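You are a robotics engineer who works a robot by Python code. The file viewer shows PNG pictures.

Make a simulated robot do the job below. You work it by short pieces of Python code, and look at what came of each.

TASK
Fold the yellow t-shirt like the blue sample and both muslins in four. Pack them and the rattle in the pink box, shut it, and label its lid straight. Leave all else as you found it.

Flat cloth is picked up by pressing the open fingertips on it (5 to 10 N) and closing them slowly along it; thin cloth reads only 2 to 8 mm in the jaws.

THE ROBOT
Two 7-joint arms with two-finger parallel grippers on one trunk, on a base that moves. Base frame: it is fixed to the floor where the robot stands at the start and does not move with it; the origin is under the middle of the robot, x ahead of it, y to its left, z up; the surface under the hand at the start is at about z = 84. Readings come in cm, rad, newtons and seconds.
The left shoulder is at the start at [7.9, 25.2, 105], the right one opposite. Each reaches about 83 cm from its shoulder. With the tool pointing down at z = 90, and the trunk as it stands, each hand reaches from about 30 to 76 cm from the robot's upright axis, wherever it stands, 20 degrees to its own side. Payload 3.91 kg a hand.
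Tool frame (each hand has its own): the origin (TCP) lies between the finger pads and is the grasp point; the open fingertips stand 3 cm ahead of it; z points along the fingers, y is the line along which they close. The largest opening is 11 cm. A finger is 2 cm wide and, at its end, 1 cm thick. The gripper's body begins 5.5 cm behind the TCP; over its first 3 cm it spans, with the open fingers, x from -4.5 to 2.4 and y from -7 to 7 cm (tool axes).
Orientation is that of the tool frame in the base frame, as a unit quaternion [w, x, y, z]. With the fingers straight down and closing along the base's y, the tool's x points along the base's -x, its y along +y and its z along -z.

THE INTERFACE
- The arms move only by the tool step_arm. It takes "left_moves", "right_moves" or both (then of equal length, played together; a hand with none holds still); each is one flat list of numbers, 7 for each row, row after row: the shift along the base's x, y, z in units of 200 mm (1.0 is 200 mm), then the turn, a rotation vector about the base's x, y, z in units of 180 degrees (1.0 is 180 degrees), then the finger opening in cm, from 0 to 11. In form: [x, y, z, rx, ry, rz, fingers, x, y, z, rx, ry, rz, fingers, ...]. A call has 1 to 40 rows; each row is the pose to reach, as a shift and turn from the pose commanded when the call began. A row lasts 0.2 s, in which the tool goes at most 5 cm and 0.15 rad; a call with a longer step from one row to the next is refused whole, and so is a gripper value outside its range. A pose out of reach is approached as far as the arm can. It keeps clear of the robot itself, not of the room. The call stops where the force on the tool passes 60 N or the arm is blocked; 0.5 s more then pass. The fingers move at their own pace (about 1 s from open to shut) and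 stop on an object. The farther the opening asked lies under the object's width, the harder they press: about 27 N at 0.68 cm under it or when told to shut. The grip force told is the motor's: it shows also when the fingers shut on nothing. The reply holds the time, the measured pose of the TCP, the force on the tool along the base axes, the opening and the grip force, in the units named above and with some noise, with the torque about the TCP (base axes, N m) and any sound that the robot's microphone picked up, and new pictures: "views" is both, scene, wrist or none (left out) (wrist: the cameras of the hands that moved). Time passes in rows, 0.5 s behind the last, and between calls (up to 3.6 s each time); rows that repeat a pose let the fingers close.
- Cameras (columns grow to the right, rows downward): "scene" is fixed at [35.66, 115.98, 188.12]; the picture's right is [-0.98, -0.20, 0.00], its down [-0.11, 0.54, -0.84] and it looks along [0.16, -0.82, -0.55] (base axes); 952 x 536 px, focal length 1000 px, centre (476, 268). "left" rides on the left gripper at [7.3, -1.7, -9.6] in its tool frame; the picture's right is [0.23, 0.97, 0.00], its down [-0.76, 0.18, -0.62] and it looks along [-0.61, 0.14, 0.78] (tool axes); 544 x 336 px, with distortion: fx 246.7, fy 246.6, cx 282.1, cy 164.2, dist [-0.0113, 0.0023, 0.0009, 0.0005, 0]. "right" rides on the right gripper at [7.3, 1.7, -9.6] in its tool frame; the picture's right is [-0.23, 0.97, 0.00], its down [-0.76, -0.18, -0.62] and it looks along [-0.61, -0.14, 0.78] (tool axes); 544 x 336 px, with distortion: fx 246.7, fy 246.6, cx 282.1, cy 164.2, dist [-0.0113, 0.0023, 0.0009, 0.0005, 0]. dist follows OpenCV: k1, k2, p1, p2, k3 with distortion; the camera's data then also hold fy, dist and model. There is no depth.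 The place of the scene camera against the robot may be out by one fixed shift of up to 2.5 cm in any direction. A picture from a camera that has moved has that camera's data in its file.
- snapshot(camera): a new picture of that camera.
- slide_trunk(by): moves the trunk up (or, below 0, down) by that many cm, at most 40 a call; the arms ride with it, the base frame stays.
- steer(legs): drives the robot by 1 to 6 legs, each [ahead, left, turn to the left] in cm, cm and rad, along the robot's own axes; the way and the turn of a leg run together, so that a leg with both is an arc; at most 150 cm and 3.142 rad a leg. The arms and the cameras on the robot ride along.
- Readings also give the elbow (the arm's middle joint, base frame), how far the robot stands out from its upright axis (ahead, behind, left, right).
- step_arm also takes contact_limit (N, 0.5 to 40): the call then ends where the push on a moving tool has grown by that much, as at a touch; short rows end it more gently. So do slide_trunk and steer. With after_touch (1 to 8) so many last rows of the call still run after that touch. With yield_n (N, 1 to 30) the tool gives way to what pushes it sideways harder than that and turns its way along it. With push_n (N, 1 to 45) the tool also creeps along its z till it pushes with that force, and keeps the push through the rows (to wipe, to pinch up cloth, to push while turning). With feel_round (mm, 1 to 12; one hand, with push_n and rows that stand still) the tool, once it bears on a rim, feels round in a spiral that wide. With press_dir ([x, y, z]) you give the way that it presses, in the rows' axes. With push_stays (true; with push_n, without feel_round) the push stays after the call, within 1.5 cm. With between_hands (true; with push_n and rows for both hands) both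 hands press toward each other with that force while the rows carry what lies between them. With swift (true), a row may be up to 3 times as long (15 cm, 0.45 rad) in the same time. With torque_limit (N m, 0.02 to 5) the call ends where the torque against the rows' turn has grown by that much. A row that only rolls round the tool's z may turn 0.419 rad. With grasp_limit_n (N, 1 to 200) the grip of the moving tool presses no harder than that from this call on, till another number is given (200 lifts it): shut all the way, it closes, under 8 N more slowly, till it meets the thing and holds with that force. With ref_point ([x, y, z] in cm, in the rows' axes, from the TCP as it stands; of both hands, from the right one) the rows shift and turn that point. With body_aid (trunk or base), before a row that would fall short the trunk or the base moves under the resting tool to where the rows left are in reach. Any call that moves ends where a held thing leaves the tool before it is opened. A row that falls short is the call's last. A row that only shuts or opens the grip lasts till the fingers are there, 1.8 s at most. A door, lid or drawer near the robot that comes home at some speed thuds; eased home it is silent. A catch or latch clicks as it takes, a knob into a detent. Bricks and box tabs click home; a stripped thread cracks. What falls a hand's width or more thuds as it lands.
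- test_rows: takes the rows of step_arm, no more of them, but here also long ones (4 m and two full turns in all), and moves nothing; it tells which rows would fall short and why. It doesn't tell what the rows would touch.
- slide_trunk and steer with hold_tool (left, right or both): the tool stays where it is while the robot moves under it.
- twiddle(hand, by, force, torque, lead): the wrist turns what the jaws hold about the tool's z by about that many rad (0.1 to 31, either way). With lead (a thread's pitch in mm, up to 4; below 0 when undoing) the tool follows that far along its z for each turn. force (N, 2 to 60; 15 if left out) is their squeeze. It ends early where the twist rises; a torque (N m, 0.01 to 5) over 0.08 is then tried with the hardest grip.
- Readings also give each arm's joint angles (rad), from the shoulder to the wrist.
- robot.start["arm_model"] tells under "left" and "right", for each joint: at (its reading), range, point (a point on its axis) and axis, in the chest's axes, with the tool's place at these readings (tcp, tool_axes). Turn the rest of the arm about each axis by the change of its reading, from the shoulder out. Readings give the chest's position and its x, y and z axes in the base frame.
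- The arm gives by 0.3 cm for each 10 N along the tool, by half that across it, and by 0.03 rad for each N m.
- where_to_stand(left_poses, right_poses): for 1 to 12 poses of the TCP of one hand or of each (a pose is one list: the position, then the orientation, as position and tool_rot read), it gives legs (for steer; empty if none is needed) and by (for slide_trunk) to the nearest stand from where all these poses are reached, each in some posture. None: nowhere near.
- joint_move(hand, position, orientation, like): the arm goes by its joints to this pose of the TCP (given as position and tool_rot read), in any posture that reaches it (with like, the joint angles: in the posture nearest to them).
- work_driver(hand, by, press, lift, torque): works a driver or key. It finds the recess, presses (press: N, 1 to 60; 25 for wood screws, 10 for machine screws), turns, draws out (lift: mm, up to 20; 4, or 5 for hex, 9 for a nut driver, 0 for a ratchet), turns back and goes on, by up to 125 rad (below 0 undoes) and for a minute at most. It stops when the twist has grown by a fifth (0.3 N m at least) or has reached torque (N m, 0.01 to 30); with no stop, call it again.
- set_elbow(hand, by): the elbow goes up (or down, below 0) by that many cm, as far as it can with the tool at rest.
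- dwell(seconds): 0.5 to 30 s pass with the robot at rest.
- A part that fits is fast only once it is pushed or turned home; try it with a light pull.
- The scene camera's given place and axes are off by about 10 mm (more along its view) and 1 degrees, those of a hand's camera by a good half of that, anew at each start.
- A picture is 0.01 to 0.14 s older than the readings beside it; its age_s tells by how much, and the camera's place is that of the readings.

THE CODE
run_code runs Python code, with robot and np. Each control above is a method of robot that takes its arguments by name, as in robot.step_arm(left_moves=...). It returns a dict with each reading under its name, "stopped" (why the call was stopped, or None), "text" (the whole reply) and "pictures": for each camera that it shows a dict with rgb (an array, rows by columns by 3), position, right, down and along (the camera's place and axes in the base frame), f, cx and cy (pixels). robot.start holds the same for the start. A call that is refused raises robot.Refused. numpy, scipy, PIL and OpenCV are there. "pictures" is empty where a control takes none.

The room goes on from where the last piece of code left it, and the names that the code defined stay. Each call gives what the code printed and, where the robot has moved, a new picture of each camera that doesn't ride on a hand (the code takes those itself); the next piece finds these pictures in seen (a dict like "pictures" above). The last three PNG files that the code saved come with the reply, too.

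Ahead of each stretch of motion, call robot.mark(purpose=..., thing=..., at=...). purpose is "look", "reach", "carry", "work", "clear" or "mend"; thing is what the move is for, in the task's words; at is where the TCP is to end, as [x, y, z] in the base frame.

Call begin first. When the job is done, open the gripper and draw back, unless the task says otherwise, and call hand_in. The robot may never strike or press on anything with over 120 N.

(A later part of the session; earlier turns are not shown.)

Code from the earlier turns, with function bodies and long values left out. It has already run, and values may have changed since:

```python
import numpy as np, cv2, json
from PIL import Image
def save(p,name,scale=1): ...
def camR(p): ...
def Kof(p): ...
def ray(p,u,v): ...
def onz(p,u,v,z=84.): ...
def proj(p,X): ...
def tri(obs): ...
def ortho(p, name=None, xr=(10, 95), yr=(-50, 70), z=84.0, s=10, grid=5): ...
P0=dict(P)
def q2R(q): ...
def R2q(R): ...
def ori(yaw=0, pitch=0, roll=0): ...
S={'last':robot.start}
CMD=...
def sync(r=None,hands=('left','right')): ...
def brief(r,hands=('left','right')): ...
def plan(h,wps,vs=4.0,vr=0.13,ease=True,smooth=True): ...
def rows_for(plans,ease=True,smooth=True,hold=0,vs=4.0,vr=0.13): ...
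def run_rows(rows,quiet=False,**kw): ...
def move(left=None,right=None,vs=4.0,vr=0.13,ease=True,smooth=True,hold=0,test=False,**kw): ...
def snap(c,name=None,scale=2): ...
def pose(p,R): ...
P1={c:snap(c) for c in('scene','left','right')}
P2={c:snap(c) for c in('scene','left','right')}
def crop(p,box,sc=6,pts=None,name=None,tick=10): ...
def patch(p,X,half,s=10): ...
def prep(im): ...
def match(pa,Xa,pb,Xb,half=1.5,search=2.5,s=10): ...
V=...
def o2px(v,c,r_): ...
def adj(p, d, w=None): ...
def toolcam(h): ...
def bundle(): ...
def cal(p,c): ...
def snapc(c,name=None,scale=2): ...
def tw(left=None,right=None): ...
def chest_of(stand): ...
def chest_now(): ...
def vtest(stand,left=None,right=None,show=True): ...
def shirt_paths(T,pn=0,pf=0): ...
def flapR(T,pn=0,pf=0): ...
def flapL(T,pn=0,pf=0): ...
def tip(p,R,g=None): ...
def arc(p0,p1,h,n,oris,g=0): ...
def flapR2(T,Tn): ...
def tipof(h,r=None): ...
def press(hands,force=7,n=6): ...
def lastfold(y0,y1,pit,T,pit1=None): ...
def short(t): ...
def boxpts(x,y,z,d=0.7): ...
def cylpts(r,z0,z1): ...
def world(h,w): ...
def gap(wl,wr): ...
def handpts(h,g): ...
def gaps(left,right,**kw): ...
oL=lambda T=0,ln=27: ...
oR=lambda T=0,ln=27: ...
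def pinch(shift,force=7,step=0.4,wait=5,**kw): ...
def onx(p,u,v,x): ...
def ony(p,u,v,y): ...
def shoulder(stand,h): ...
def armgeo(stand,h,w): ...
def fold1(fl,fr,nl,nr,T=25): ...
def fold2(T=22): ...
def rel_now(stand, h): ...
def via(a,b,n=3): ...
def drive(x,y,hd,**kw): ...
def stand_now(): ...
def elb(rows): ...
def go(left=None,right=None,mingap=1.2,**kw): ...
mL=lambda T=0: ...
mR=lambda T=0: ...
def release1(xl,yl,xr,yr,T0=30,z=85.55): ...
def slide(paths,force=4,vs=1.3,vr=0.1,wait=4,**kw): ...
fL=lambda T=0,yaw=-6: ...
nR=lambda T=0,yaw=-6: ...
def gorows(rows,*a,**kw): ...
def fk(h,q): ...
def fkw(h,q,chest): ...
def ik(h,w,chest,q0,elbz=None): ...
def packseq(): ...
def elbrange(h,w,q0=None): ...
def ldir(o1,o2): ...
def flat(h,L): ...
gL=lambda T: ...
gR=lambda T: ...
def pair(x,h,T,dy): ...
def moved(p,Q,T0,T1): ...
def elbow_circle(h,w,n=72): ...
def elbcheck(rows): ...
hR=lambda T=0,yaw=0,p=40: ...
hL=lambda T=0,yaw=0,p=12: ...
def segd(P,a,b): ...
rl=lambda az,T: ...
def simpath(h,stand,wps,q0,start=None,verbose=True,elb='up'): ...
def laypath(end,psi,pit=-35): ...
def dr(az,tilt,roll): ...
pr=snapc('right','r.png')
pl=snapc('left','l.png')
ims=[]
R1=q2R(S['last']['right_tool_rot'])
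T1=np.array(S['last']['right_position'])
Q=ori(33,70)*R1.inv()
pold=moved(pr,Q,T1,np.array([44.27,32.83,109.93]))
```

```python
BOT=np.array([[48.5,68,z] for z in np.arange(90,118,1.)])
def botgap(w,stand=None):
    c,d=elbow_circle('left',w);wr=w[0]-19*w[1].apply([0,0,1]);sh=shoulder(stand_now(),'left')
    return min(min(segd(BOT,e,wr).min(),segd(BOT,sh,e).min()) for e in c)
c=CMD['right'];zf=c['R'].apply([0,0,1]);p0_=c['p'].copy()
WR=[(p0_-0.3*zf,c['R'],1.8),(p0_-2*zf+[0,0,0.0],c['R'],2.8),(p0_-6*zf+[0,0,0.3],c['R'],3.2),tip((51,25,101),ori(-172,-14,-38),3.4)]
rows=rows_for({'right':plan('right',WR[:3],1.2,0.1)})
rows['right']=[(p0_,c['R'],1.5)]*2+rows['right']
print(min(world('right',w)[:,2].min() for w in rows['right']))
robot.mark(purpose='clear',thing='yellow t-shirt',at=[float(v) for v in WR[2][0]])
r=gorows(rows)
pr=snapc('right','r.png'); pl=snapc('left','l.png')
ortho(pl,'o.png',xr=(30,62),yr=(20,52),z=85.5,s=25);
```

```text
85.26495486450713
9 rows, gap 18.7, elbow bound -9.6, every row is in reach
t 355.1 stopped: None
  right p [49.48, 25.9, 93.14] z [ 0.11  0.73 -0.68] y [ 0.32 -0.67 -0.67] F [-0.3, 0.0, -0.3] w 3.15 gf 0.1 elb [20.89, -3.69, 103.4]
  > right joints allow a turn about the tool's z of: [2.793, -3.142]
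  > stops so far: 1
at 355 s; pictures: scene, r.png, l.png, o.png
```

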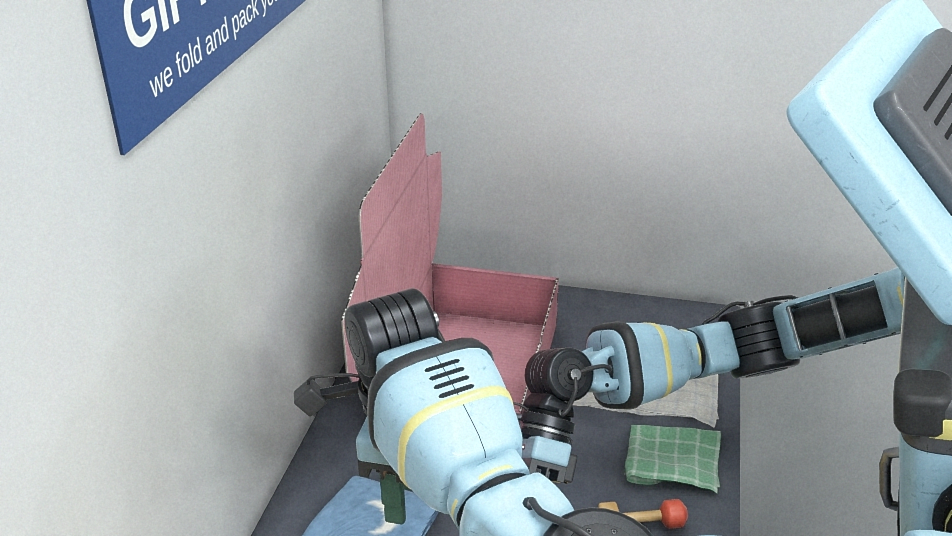

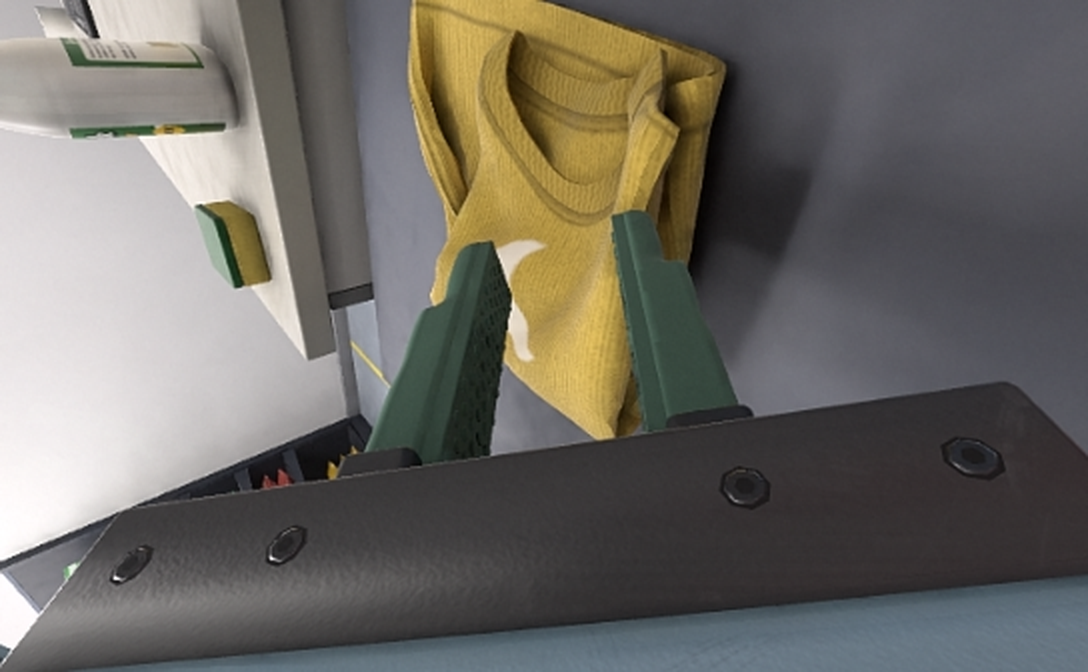

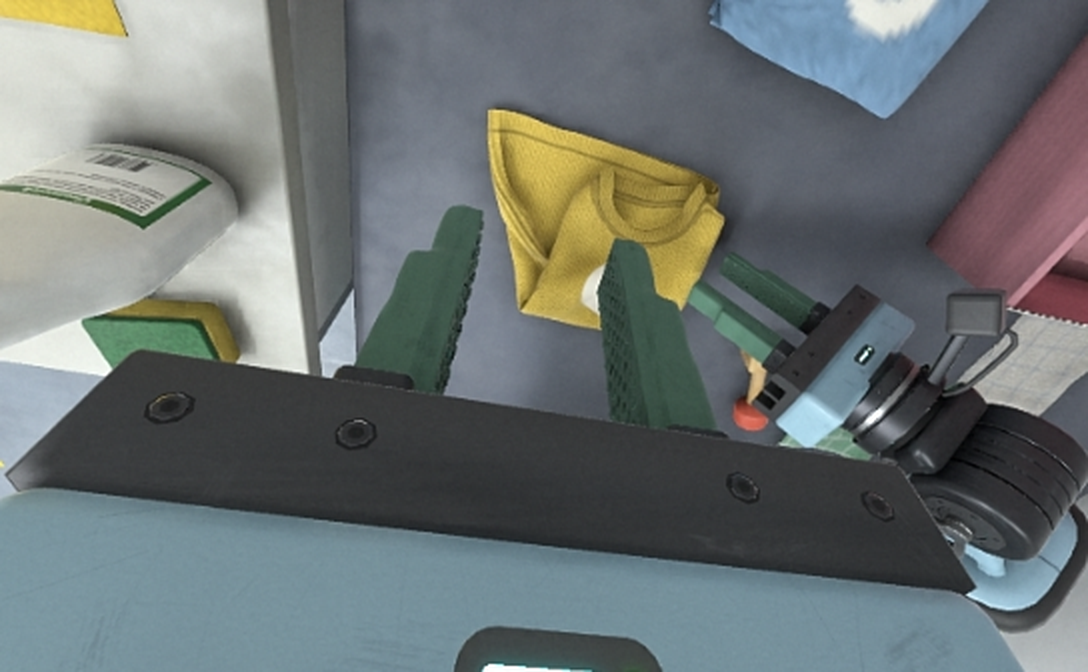

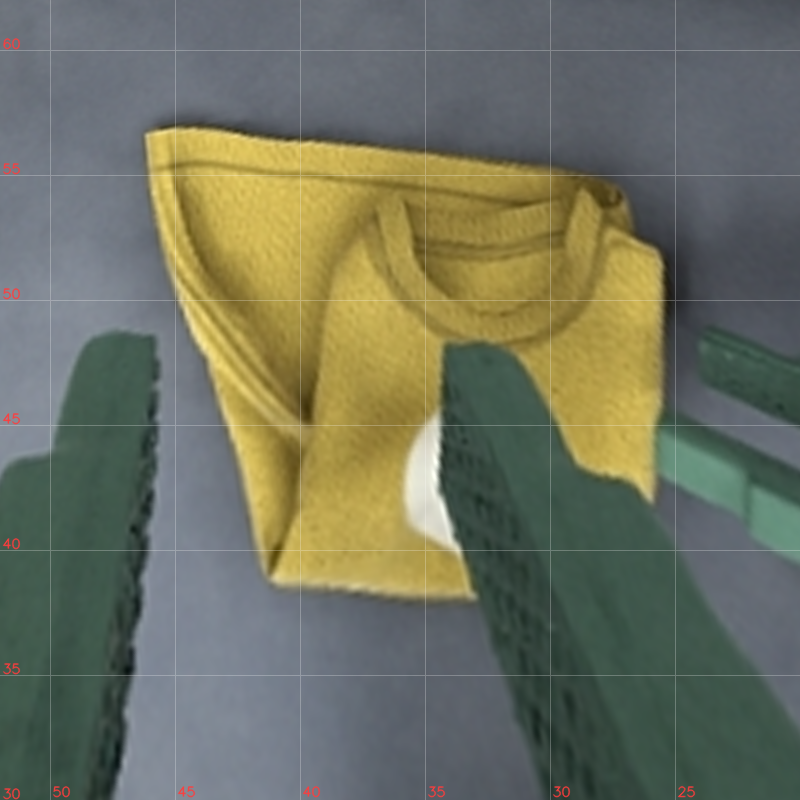

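```python
crop(pl,(235,45,375,175),7,name='c1.png');crop(pr,(195,0,375,225),5,name='c2.png')
```

```text
at 355 s; pictures: c1.png, c2.png
```

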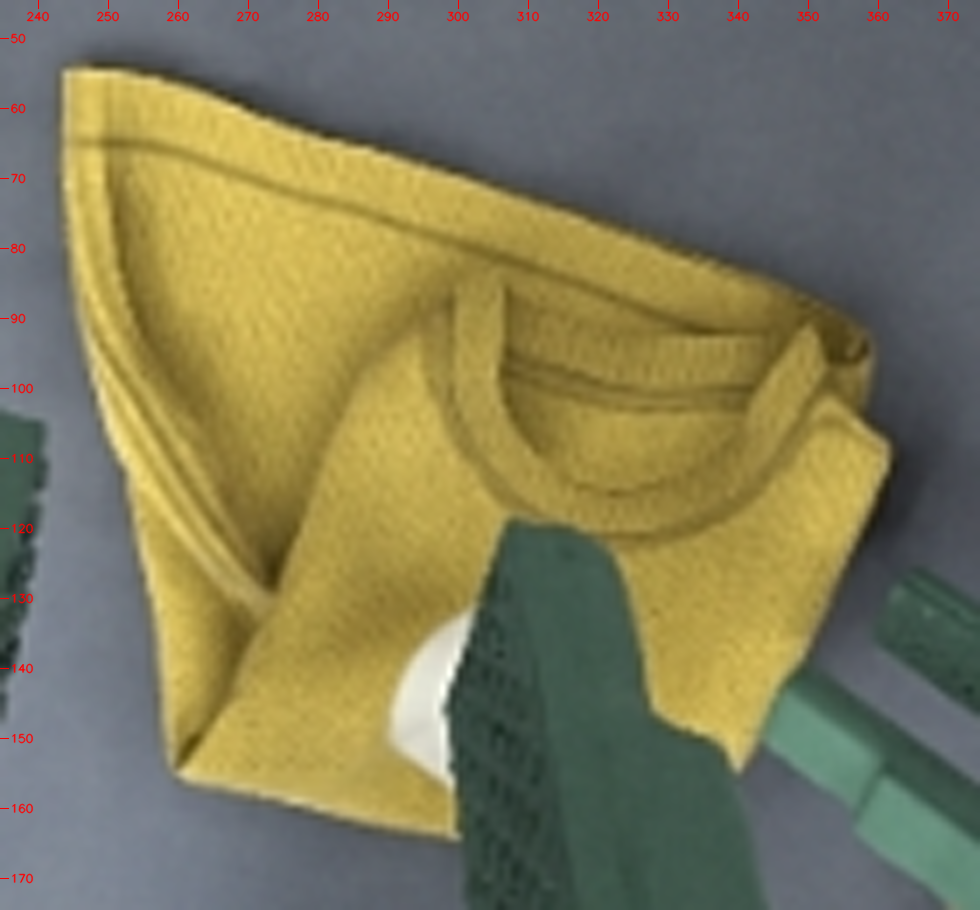

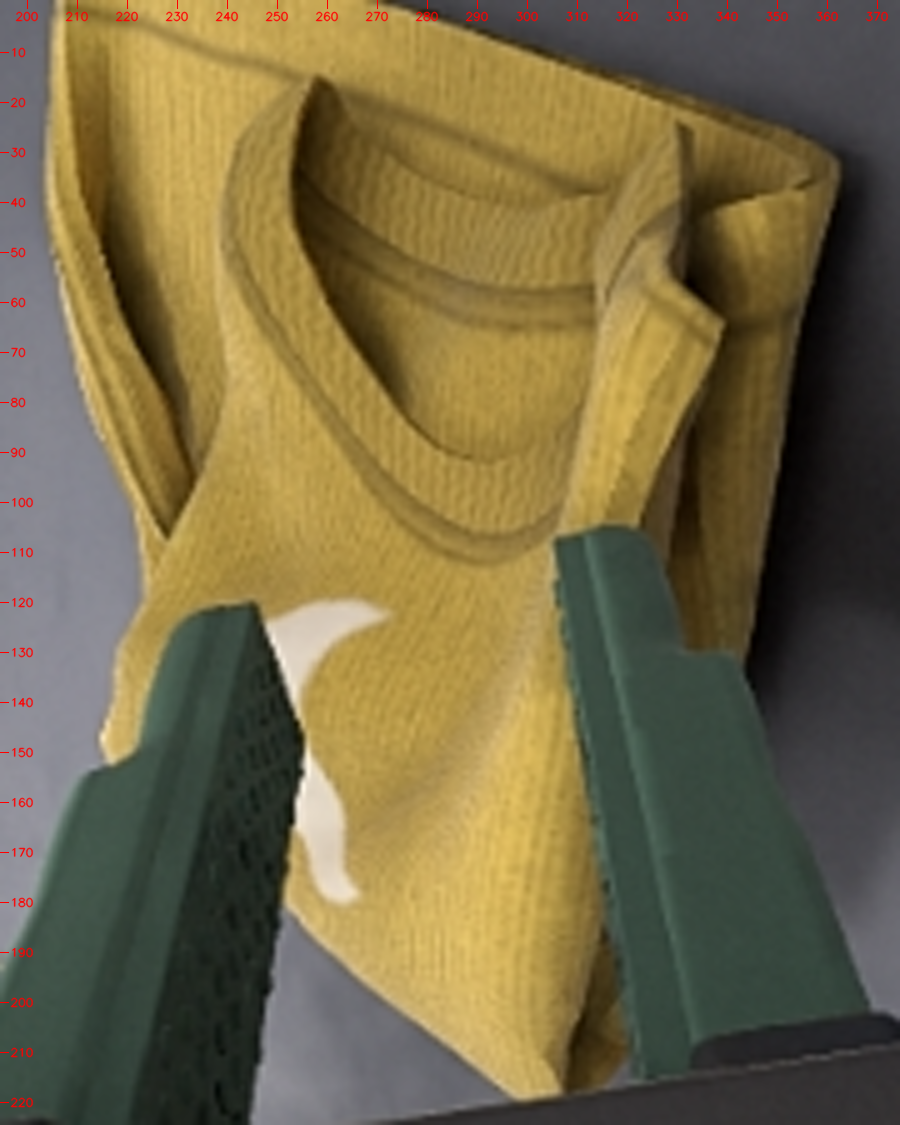

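```python
for n,a,b in[('far collar',(305.5,84),(258,15)),('near collar',(350,91),(331,24)),('near shoulder',(361.5,108),(339,64)),('near hem',(359,94),(362,32)),('tuck',(274,130),(228,107)),('far spine',(260,155),(215,148)),('hem stitch',(244,65),(206,-5)),('collar front mid',(323,115),(290,92))]:
    P,e=tri([(pl,*a),(pr,*b)]);print(n,np.round(P,1),np.round(e,1).tolist())
print(onz(pl,244,54.5,85.3),onz(pr,362,32,85),onz(pl,359,94,85))
```

```text
far collar [54.8 36.2 86.6] [[0.8, -1.8], [-1.6, 4.0]]
near collar [55.  29.1 86.7] [[0.5, -0.8], [-1.3, 2.4]]
near shoulder [53.3 27.  88.3] [[0.4, -0.7], [-1.3, 2.2]]
near hem [54.7 27.3 86.2] [[0.8, -1.3], [-2.5, 4.0]]
tuck [46.4 39.7 87.2] [[0.4, -2.8], [-2.0, 4.4]]
far spine [41.2 41.3 87.9] [[0.0, -2.6], [-1.8, 3.8]]
hem stitch [55.7 45.8 85.6] [[1.1, -3.3], [-1.7, 5.4]]
collar front mid [50.1 32.  86.5] [[0.4, -1.2], [-1.2, 2.6]]
[56.60884041 46.14360706 85.3       ] [54.9160007  27.97715705 85.        ] [54.08545671 26.88632844 85.        ]
at 355 s; pictures: none, as the robot has not moved
```

```python
Rp=ori(-186,-18,0)
wRl=tip((46,34,91.3),ori(-180,-20,-42),0)
for wl in[tip((55.8,45.5,84.8),ori(180,-28,0),3.2),tip((55.3,41,89.3),ori(180,-18,0),0),tip((54.9,35.5,85.9),ori(180,-8,0),0)]:
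    print('gap',round(gap(wl,wRl),1),'bottle',round(botgap(wl),1),'elbow low',elbow_circle('left',wl)[0][:,2].min().round(1))
WR=[tip((50.2,32,93),ori(-168,-22,-24),3.6),tip((50.9,38.3,89.5),Rp,3.8)]
rows=rows_for({'right':plan('right',WR,3,0.12)});elbcheck(rows)
robot.mark(purpose='mend',thing='yellow t-shirt',at=[float(v) for v in WR[-1][0]])
r=gorows(rows)
prC=pr;pr=snapc('right','r.png'); pl=snapc('left','l.png')
ortho(pr,'o.png',xr=(38,62),yr=(24,52),z=85.8,s=30,grid=2);
```

```text
gap 5.8 bottle 10.1 elbow low 92.8
gap 5.0 bottle 10.1 elbow low 95.6
gap 2.9 bottle 11.3 elbow low 97.8
right 
  0: low 98 up 129 j5 0.54 j6 0.42 j7 -0.87 e0.0 d53
  1: low 98 up 132 j5 0.48 j6 0.29 j7 -0.71 e0.0 d52
  2: low 98 up 133 j5 0.25 j6 0.18 j7 -0.38 e0.0 d51
  3: low 99 up 134 j5 -0.36 j6 0.14 j7 0.33 e0.0 d51
  5: low 100 up 134 j5 -0.91 j6 0.32 j7 1.09 e0.0 d53
  6: low 101 up 132 j5 -1.07 j6 0.51 j7 1.27 e0.0 d55
  7: low 103 up 128 j5 -1.31 j6 0.79 j7 1.38 e0.0 d57
  8: low 104 up 125 j5 -1.47 j6 0.95 j7 1.39 e0.0 d59
9 rows, gap 5.1, elbow bound -9.4, every row is in reach
t 357.4 stopped: None
  right p [50.01, 38.32, 92.36] z [ 0.31 -0.04 -0.95] y [-0.11 -0.99  0.  ] F [-0.5, 0.1, -0.1] w 3.75 gf 0.1 elb [26.7, 13.59, 110.31]
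  > right joints allow a turn about the tool's z of: [0.524, -4.363]
  > stops so far: 1
at 357 s; pictures: scene, r.png, l.png, o.png
```

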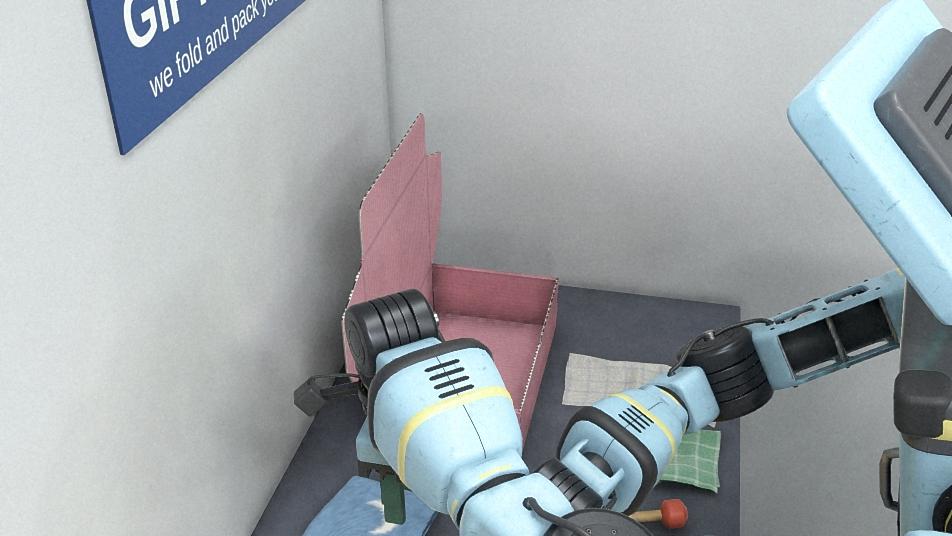

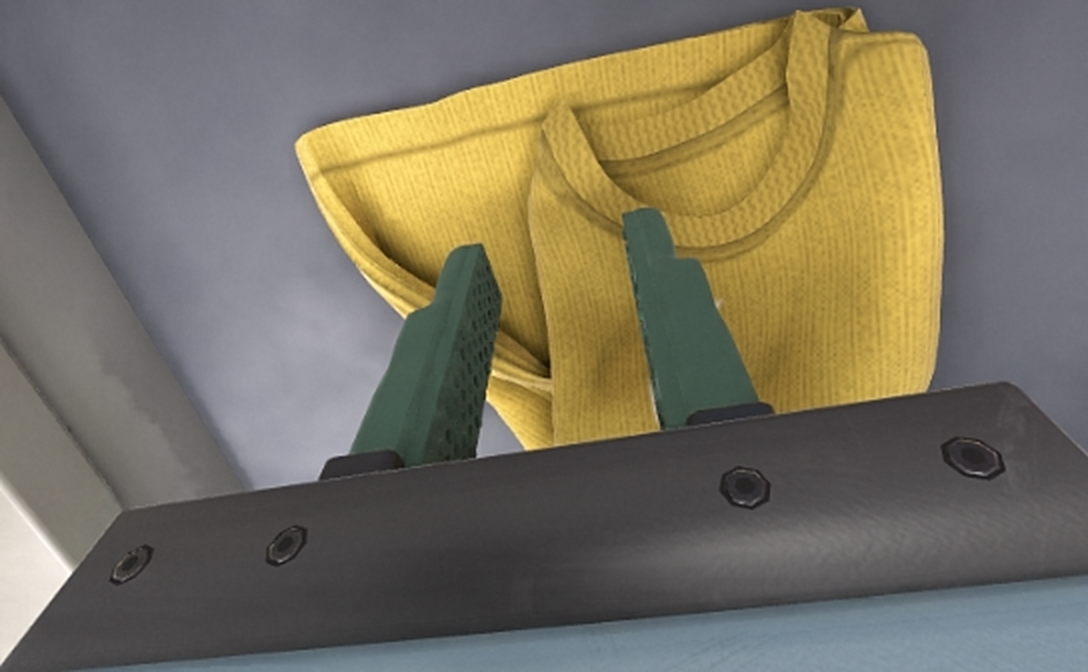

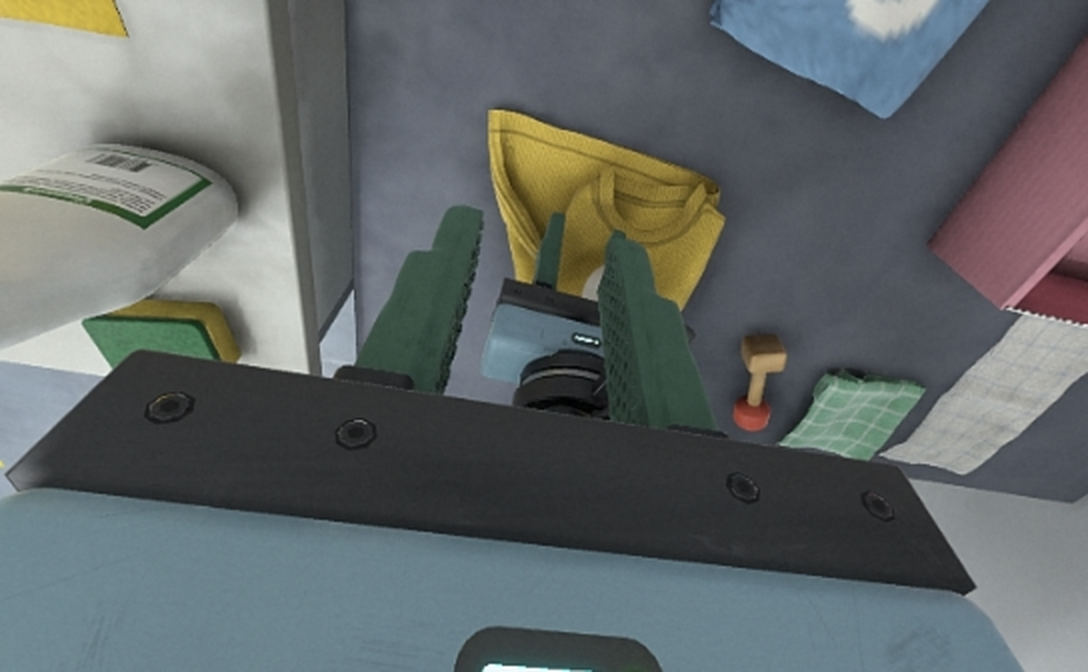

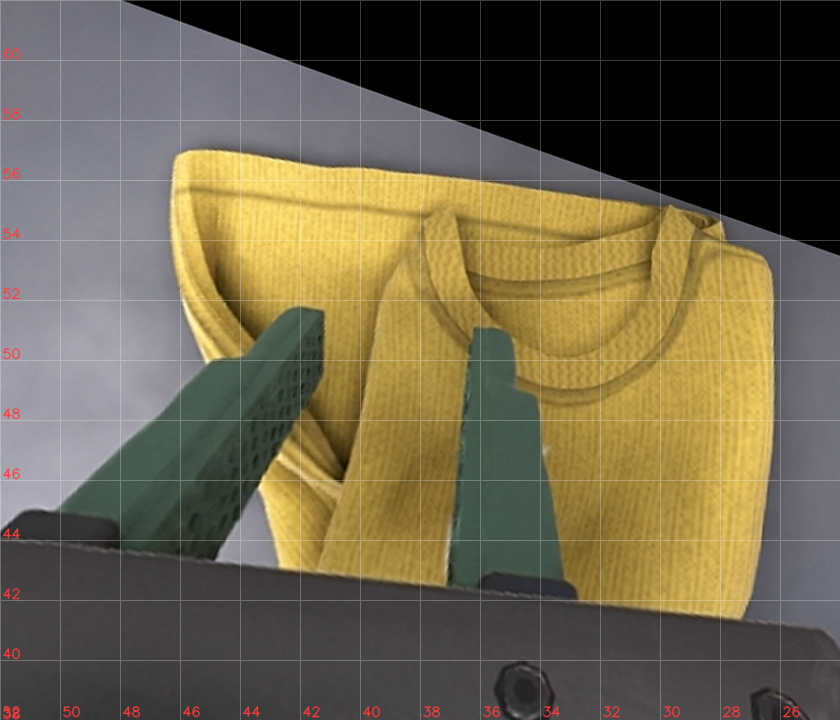

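```python
Rp=ori(-188,-18,0)
r=go(right=[tip((50.9,38.55,85.15),Rp,3.7)],vs=0.8,contact_limit=2.5)
print(tipof('right'))
pr=snapc('right','r.png')
```

```text
7 rows, gap 5.4, elbow bound 11.4, every row is in reach
t 360.1 stopped: None
  right p [49.99, 38.59, 88.07] z [ 0.31 -0.05 -0.95] y [-0.14 -0.99  0.  ] F [0.0, -0.6, 1.6] w 3.77 gf 0.0 elb [27.4, 14.3, 112.3]
  > right joints allow a turn about the tool's z of: [0.349, -0.349]
  > stops so far: 1
[50.90708094 38.4525891  85.21691732]
at 360 s; pictures: scene, r.png
```

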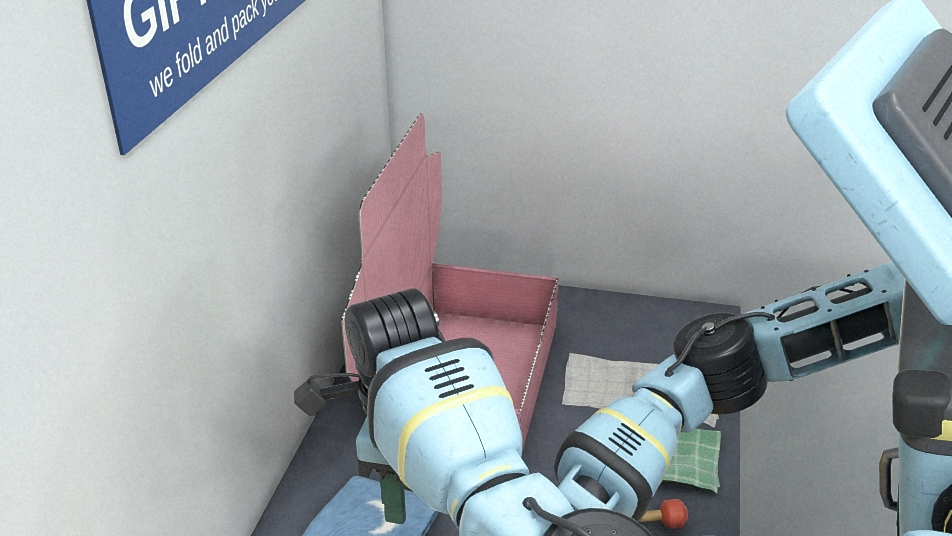

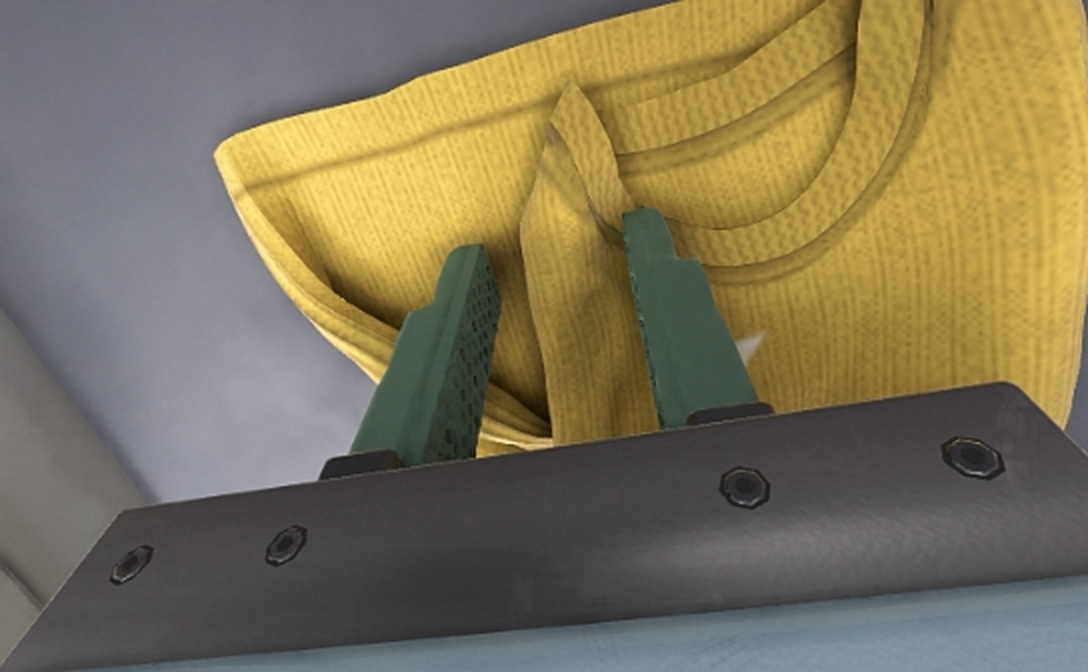

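```python
c=CMD['right'];yv=c['R'].apply([0,1,0]);p0_=c['p'].copy();g0=3.7
rows={'right':[(p0_+yv*0.8*(g0-max(g,0.5))/2,c['R'],g) for g in np.linspace(g0,0,9)[1:]]};rows['right']+=[rows['right'][-1]]*2
r=gorows(rows);print(tipof('right'))
pr=snapc('right','r0.png')
```

```text
10 rows, gap 8.8, elbow bound 11.2, every row is in reach
t 362.5 stopped: None
  right p [49.84, 37.35, 88.08] z [ 0.31 -0.05 -0.95] y [-0.14 -0.99  0.01] F [0.0, 0.4, 2.0] w 0.47 gf 26.7 elb [27.69, 12.69, 112.21]
  > right joints allow a turn about the tool's z of: [1.745, -3.665]
  > stops so far: 1
[50.76201766 37.20131554 85.22907447]
at 363 s; pictures: scene, r0.png
```

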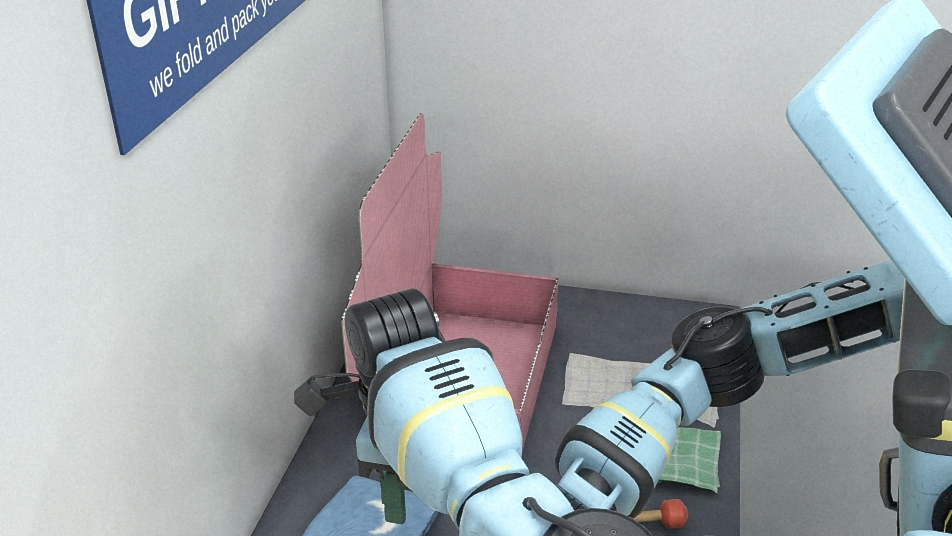

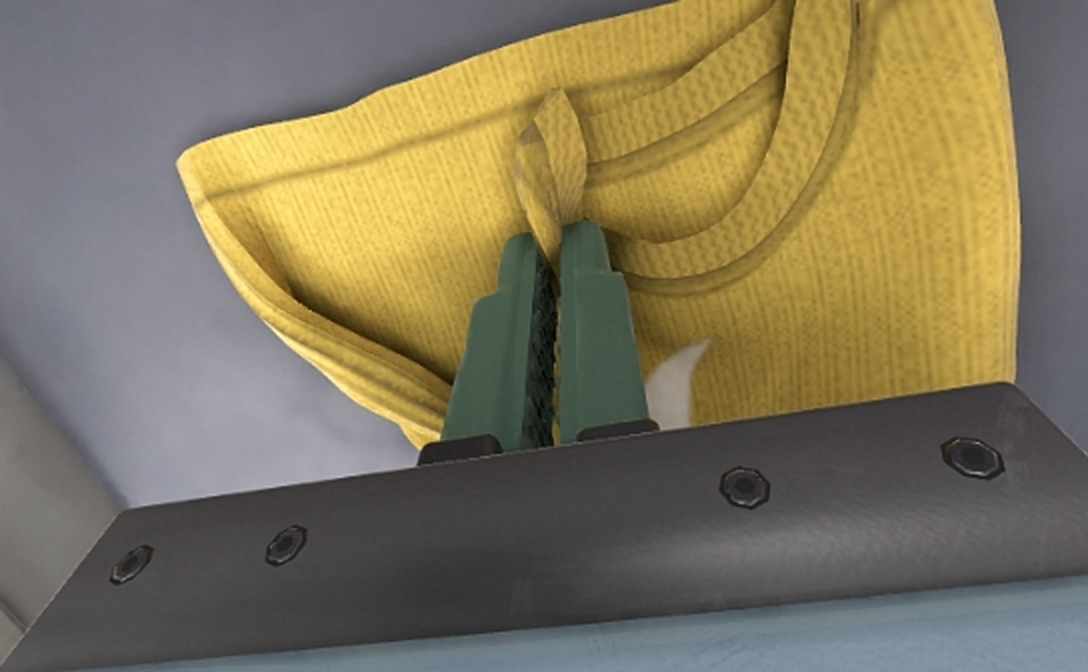

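```python
WR=[tip((50.3,36.9,87.6),ori(-187,-18,-8),0),tip((48.5,35.2,90),ori(-184,-19,-26),0),tip((46.5,33.6,91),ori(-180,-20,-44),0)]
rr_=rows_for({'right':plan('right',WR,1.3,0.09)})['right']
WL=[tip((58,44,108),ori(179,-22,0),3.4),tip((56.3,45.5,97),ori(180,-30,0),3.2)]
rl_=rows_for({'left':plan('left',WL,3,0.11)})['left']
k=6;n=max(len(rr_),k+len(rl_))
rows={'left':[(CMD['left']['p'],CMD['left']['R'],3.8)]*k+rl_,'right':rr_+[rr_[-1]]*(n-len(rr_))};rows['left']+=[rl_[-1]]*(n-len(rows['left']))
print([float(round(gap(a,b),1)) for a,b in zip(rows['left'],rows['right'])]);print([float(round(botgap(w),1)) for w in rl_])
def botgap2(w,dz=(-12,3)):
    c,d=elbow_circle('left',w);wr=w[0]-19*w[1].apply([0,0,1]);sh=shoulder(stand_now(),'left')
    c=c[(c[:,2]>wr[2]+dz[0])]
    return min(min(segd(BOT,e,wr).min(),segd(BOT,sh,e).min()) for e in c)
print([float(round(botgap2(w),1)) for w in rl_])
gorows(rows,dry=True)
```

```text
[8.8, 8.7, 9.2, 10.5, 12.0, 13.6, 15.0, 15.3, 15.4, 15.9, 15.6, 14.0, 12.0, 10.2, 9.7]
[11.0, 10.2, 9.9, 10.0, 10.3, 10.5, 10.7, 10.9, 10.9]
[11.1, 10.4, 10.0, 10.0, 10.3, 10.5, 10.7, 10.9, 10.9]
15 rows, gap 8.7, elbow bound -8.5, every row is in reach
NOT MOVED
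at 363 s; pictures: scene
```

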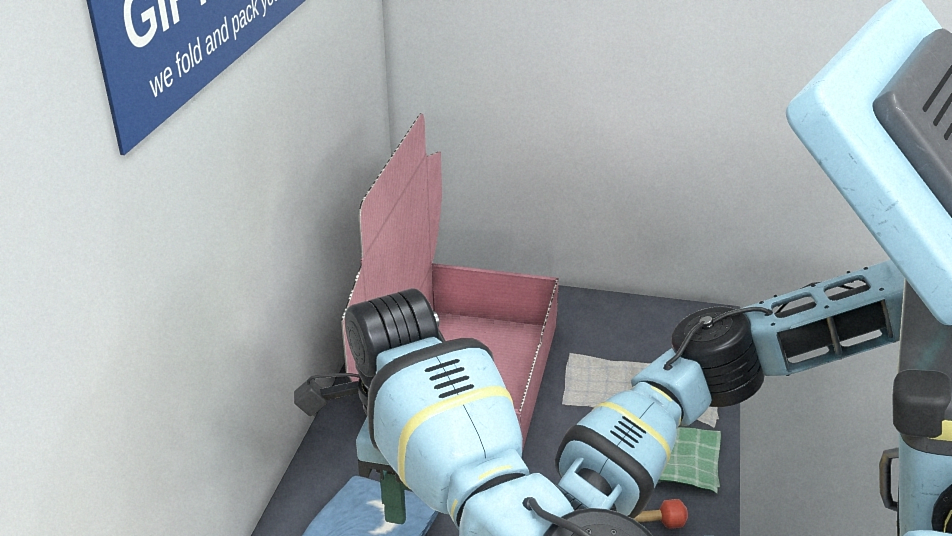

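```python
RpL=ori(194,-34,0)
WL=[tip((57,43,108),ori(190,-28,0),3.4),tip((56.3,45.3,96),RpL,3.2)]
rl_=rows_for({'left':plan('left',WL,3,0.11)})['left']
k=7;n=max(len(rr_),k+len(rl_))
rows={'left':[(CMD['left']['p'],CMD['left']['R'],3.8)]*k+rl_,'right':rr_+[rr_[-1]]*(n-len(rr_))};rows['left']+=[rl_[-1]]*(n-len(rows['left']))
print([float(round(botgap(w),1)) for w in rl_])
w=tip((55.8,45.3,84.8),RpL,3.2);print(botgap(w),gap(w,WR[-1]),elbow_circle('left',w)[0][:,2].min())
robot.mark(purpose='mend',thing='yellow t-shirt',at=[float(v) for v in WL[-1][0]])
r=gorows(rows)
pr=snapc('right','r.png'); pl=snapc('left','l.png')
ortho(pl,'o.png',xr=(38,62),yr=(24,52),z=85.2,s=30,grid=2);
```

```text
[11.0, 10.4, 10.3, 10.3, 10.6, 10.8, 10.9, 11.0, 11.0, 11.0]
10.43941504999279 4.2484893703398505 92.45270106424334
17 rows, gap 8.0, elbow bound -8.5, every row is in reach
t 367.0 stopped: None
  left p [54.59, 44.8, 98.48] z [ 0.54  0.14 -0.83] y [ 0.24 -0.97 -0.  ] F [-0.2, -0.1, -0.2] w 3.17 gf 0.0 elb [36.5, 71.28, 120.83]
  right p [45.47, 31.61, 93.05] z [ 0.34  0.65 -0.68] y [-0.   -0.72 -0.69] F [0.0, -0.1, -0.3] w 0.45 gf 26.8 elb [22.52, -6.8, 107.4]
  > left joints allow a turn about the tool's z of: [5.061, -1.745]
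  > right joints allow a turn about the tool's z of: [2.443, -5.585]
  > stops so far: 1
at 367 s; pictures: scene, r.png, l.png, o.png
```

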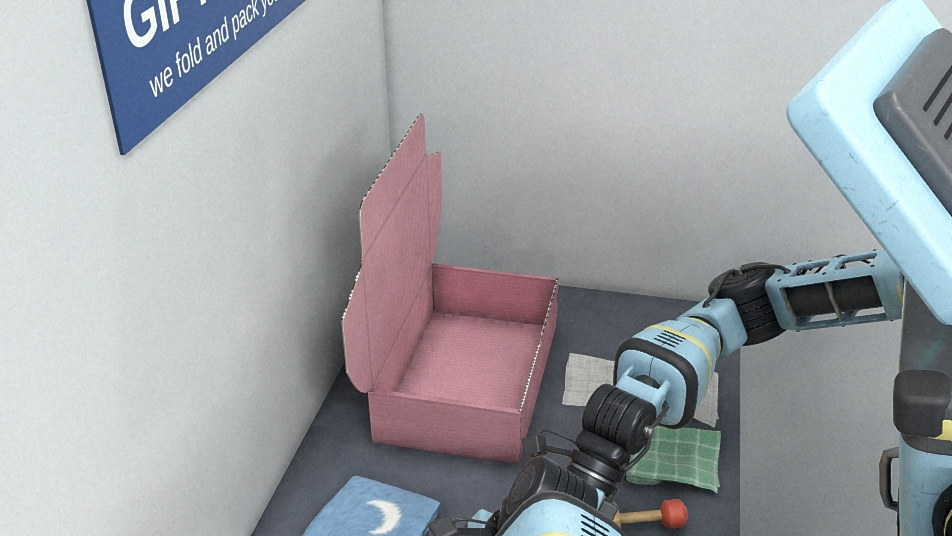

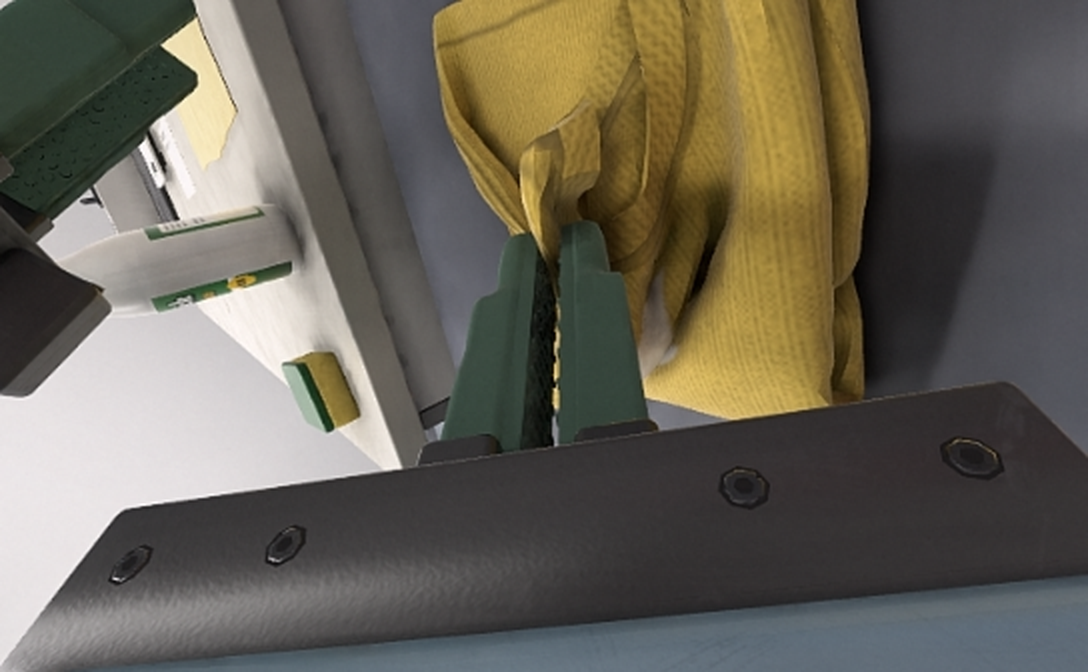

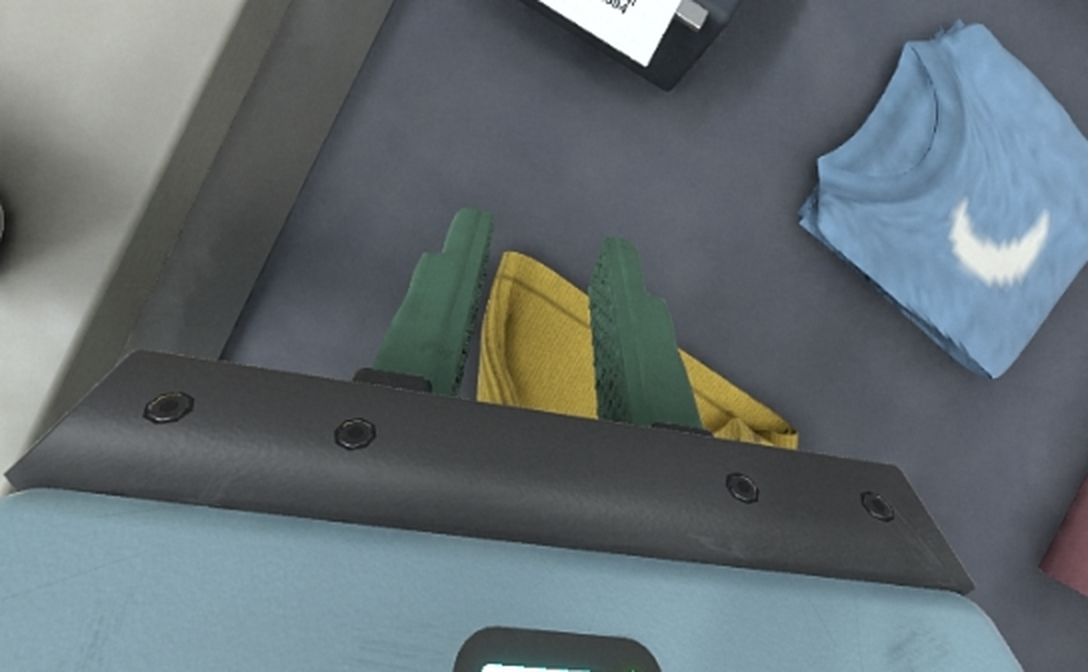

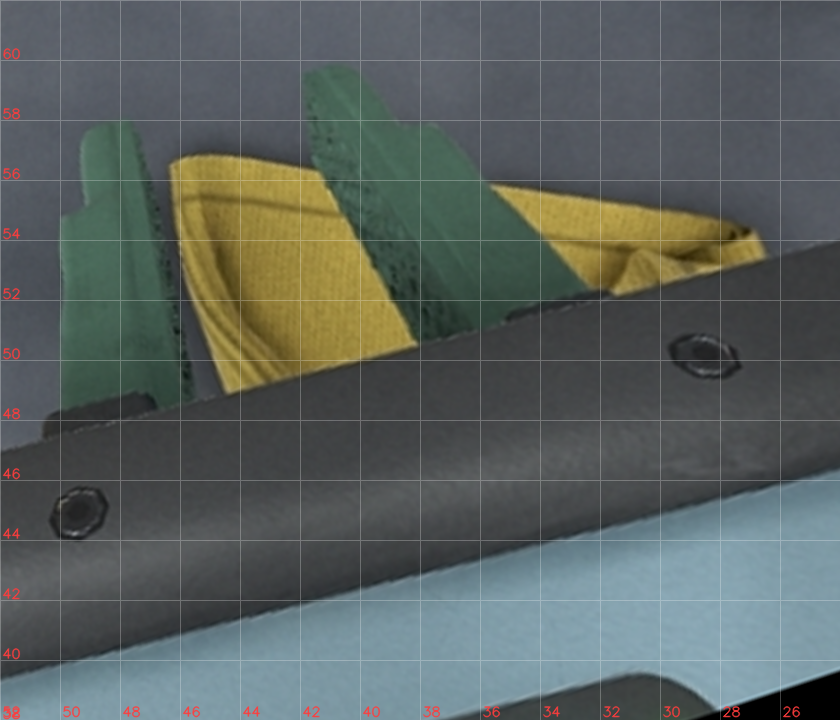

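```python
LAB3=pl
r=go(left=[tip((55.95,45.5,86.2),RpL,3.1)],vs=2.5,quiet=True)
r=go(left=[tip((55.9,45.5,84.6),RpL,3.1)],vs=0.5,contact_limit=3)
print(tipof('left'))
sync(r,['left'])
r=pinch({'left':0.7},force=5,press_dir=[0,0,-1],wait=3)
pr=snapc('right','r.png'); pl=snapc('left','l.png')
```

```text
5 rows, gap 5.0, elbow bound -8.5, every row is in reach
5 rows, gap 4.4, elbow bound -8.5, every row is in reach
t 370.0 stopped: stopped in row 5 (left hand): the force on the tool changed by as much as was asked; the commanded pose now lies on the row's line, as far along as the tool got
  left p [54.21, 44.99, 87.45] z [ 0.54  0.13 -0.83] y [ 0.24 -0.97  0.  ] F [0.0, 0.1, 1.3] w 3.17 gf 0.1 elb [36.11, 69.7, 115.19]
  > left joints allow a turn about the tool's z of: [5.236, -1.571]
  > stops so far: 1
  > stopped in row 5 (left hand): the force on the tool changed by as much as was asked; the commanded pose now lies on the row's line, as far along as the tool got
[55.83256015 45.39255606 84.95896664]
t 377.4 stopped: None
  left p [54.41, 44.17, 87.39] z [ 0.55  0.13 -0.83] y [ 0.24 -0.97  0.  ] F [-0.7, 0.6, 4.9] w 0.33 gf 11.7 elb [36.31, 69.1, 114.89]
  > left joints allow a turn about the tool's z of: [5.236, -1.571]
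  > stops so far: 1
left tip [56.05 44.57 84.91]
at 377 s; pictures: scene, r.png, l.png
```

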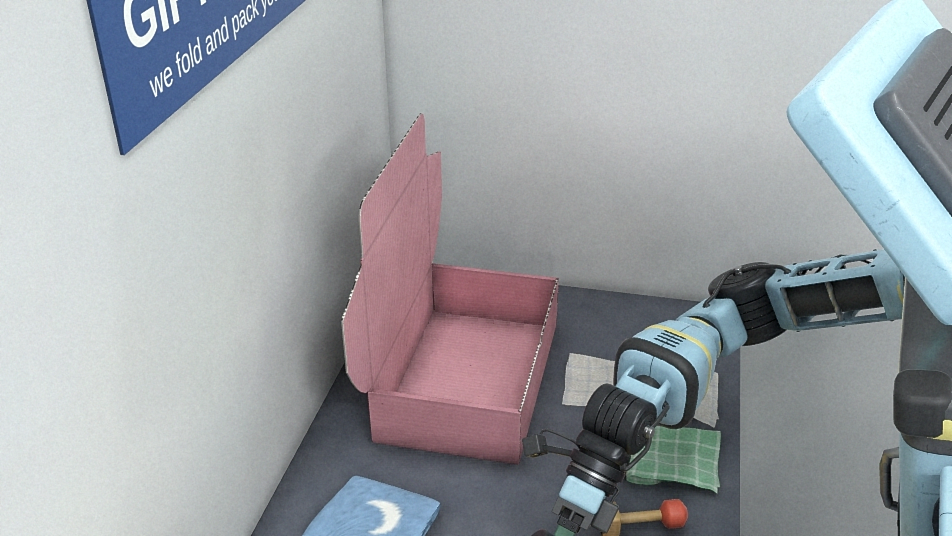

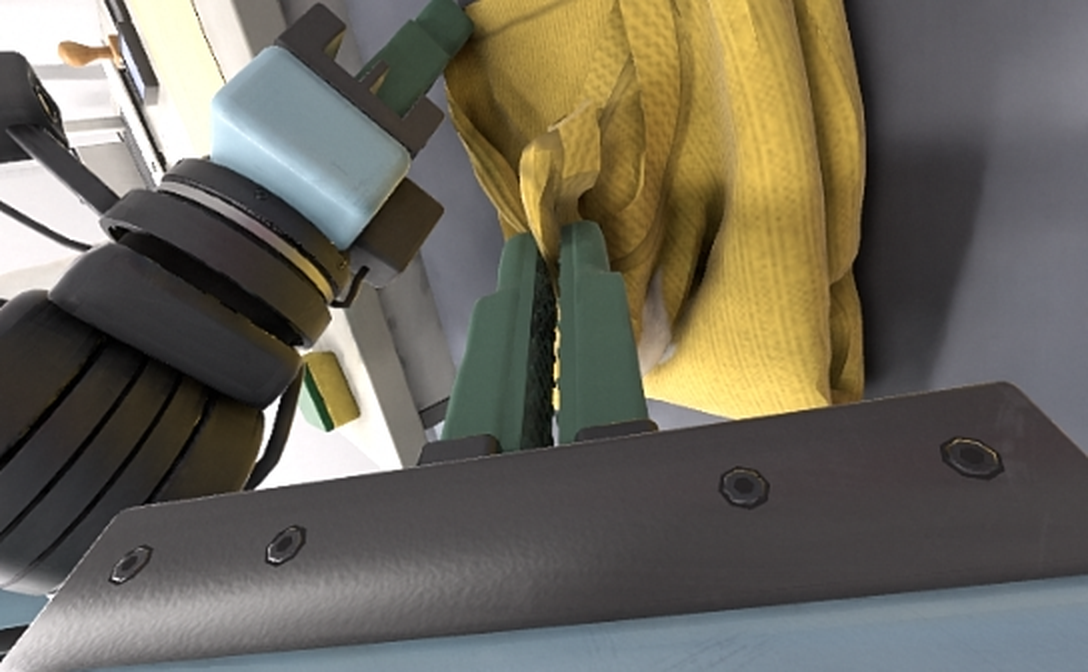

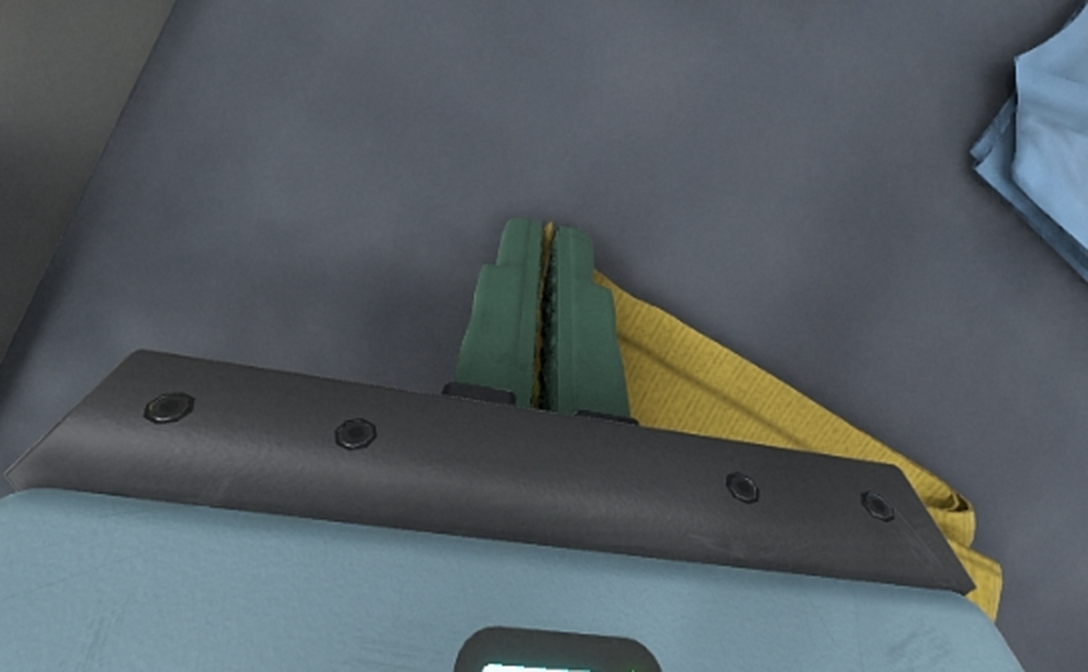

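```python
wr_=(CMD['right']['p'],CMD['right']['R'],0)
for yaw,pit,rol in[(180,-34,0),(175,-28,0),(172,-25,0),(172,-20,0),(172,-25,10),(180,-15,0)]:
    w=tip((55.2,37.0,86.0),ori(yaw,pit,rol),0);print(yaw,pit,rol,round(gap(w,wr_),1),round(botgap(w),1),np.round(w[1].apply([0,0,1]),2),np.round(segd(world('right',wr_),w[0]-19*w[1].apply([0,0,1]),w[0]-12*w[1].apply([0,0,1])).min(),1))
```

```text
180 -34 0 0.2 10.6 [ 0.56 -0.   -0.83] 5.2
175 -28 0 1.0 10.6 [ 0.47 -0.04 -0.88] 6.4
172 -25 0 1.3 10.5 [ 0.42 -0.06 -0.91] 6.9
172 -20 0 2.1 10.5 [ 0.34 -0.05 -0.94] 7.4
172 -25 10 2.0 10.2 [ 0.4  -0.21 -0.89] 9.4
180 -15 0 2.2 10.7 [ 0.26 -0.   -0.97] 7.6
at 377 s; pictures: none, as the robot has not moved
```

```python
WL=[tip((55.9,44.0,86.8),ori(192,-33,0),0),tip((55.6,41.8,88.3),ori(186,-29,3),0),tip((55.3,39,88),ori(179,-25,6),0),tip((55.1,36.9,86.0),ori(173,-22,7),0)]
WR=[tip((45.9,33.3,91.2),ori(-180,-22,-45),0)]
rows=rows_for({'left':plan('left',WL,0.9,0.08),'right':plan('right',WR,1,0.08)},hold=1)
print([float(round(botgap(w),1)) for w in rows['left']][::2])
robot.mark(purpose='work',thing='yellow t-shirt',at=[float(v) for v in WL[-1][0]])
r=gorows(rows)
pr=snapc('right','r.png'); pl=snapc('left','l.png')
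```

```text
[10.5, 10.5, 10.5, 10.4, 10.4, 10.3, 10.3]
13 rows, gap 2.7, elbow bound -9.2, every row is in reach
t 380.4 stopped: None
  left p [54.1, 37.32, 88.54] z [ 0.36 -0.15 -0.92] y [-0.12 -0.99  0.12] F [-0.1, -0.1, 0.4] w 0.3 gf 11.5 elb [37.21, 67.61, 116.2]
  right p [44.81, 31.27, 93.18] z [ 0.37  0.65 -0.66] y [-0.   -0.71 -0.7 ] F [0.1, 0.3, -0.6] w 0.45 gf 26.6 elb [21.7, -7.4, 106.8]
  > left joints allow a turn about the tool's z of: [4.712, -2.443]
  > right joints allow a turn about the tool's z of: [2.443, -5.585]
  > stops so far: 1
at 380 s; pictures: scene, r.png, l.png
```

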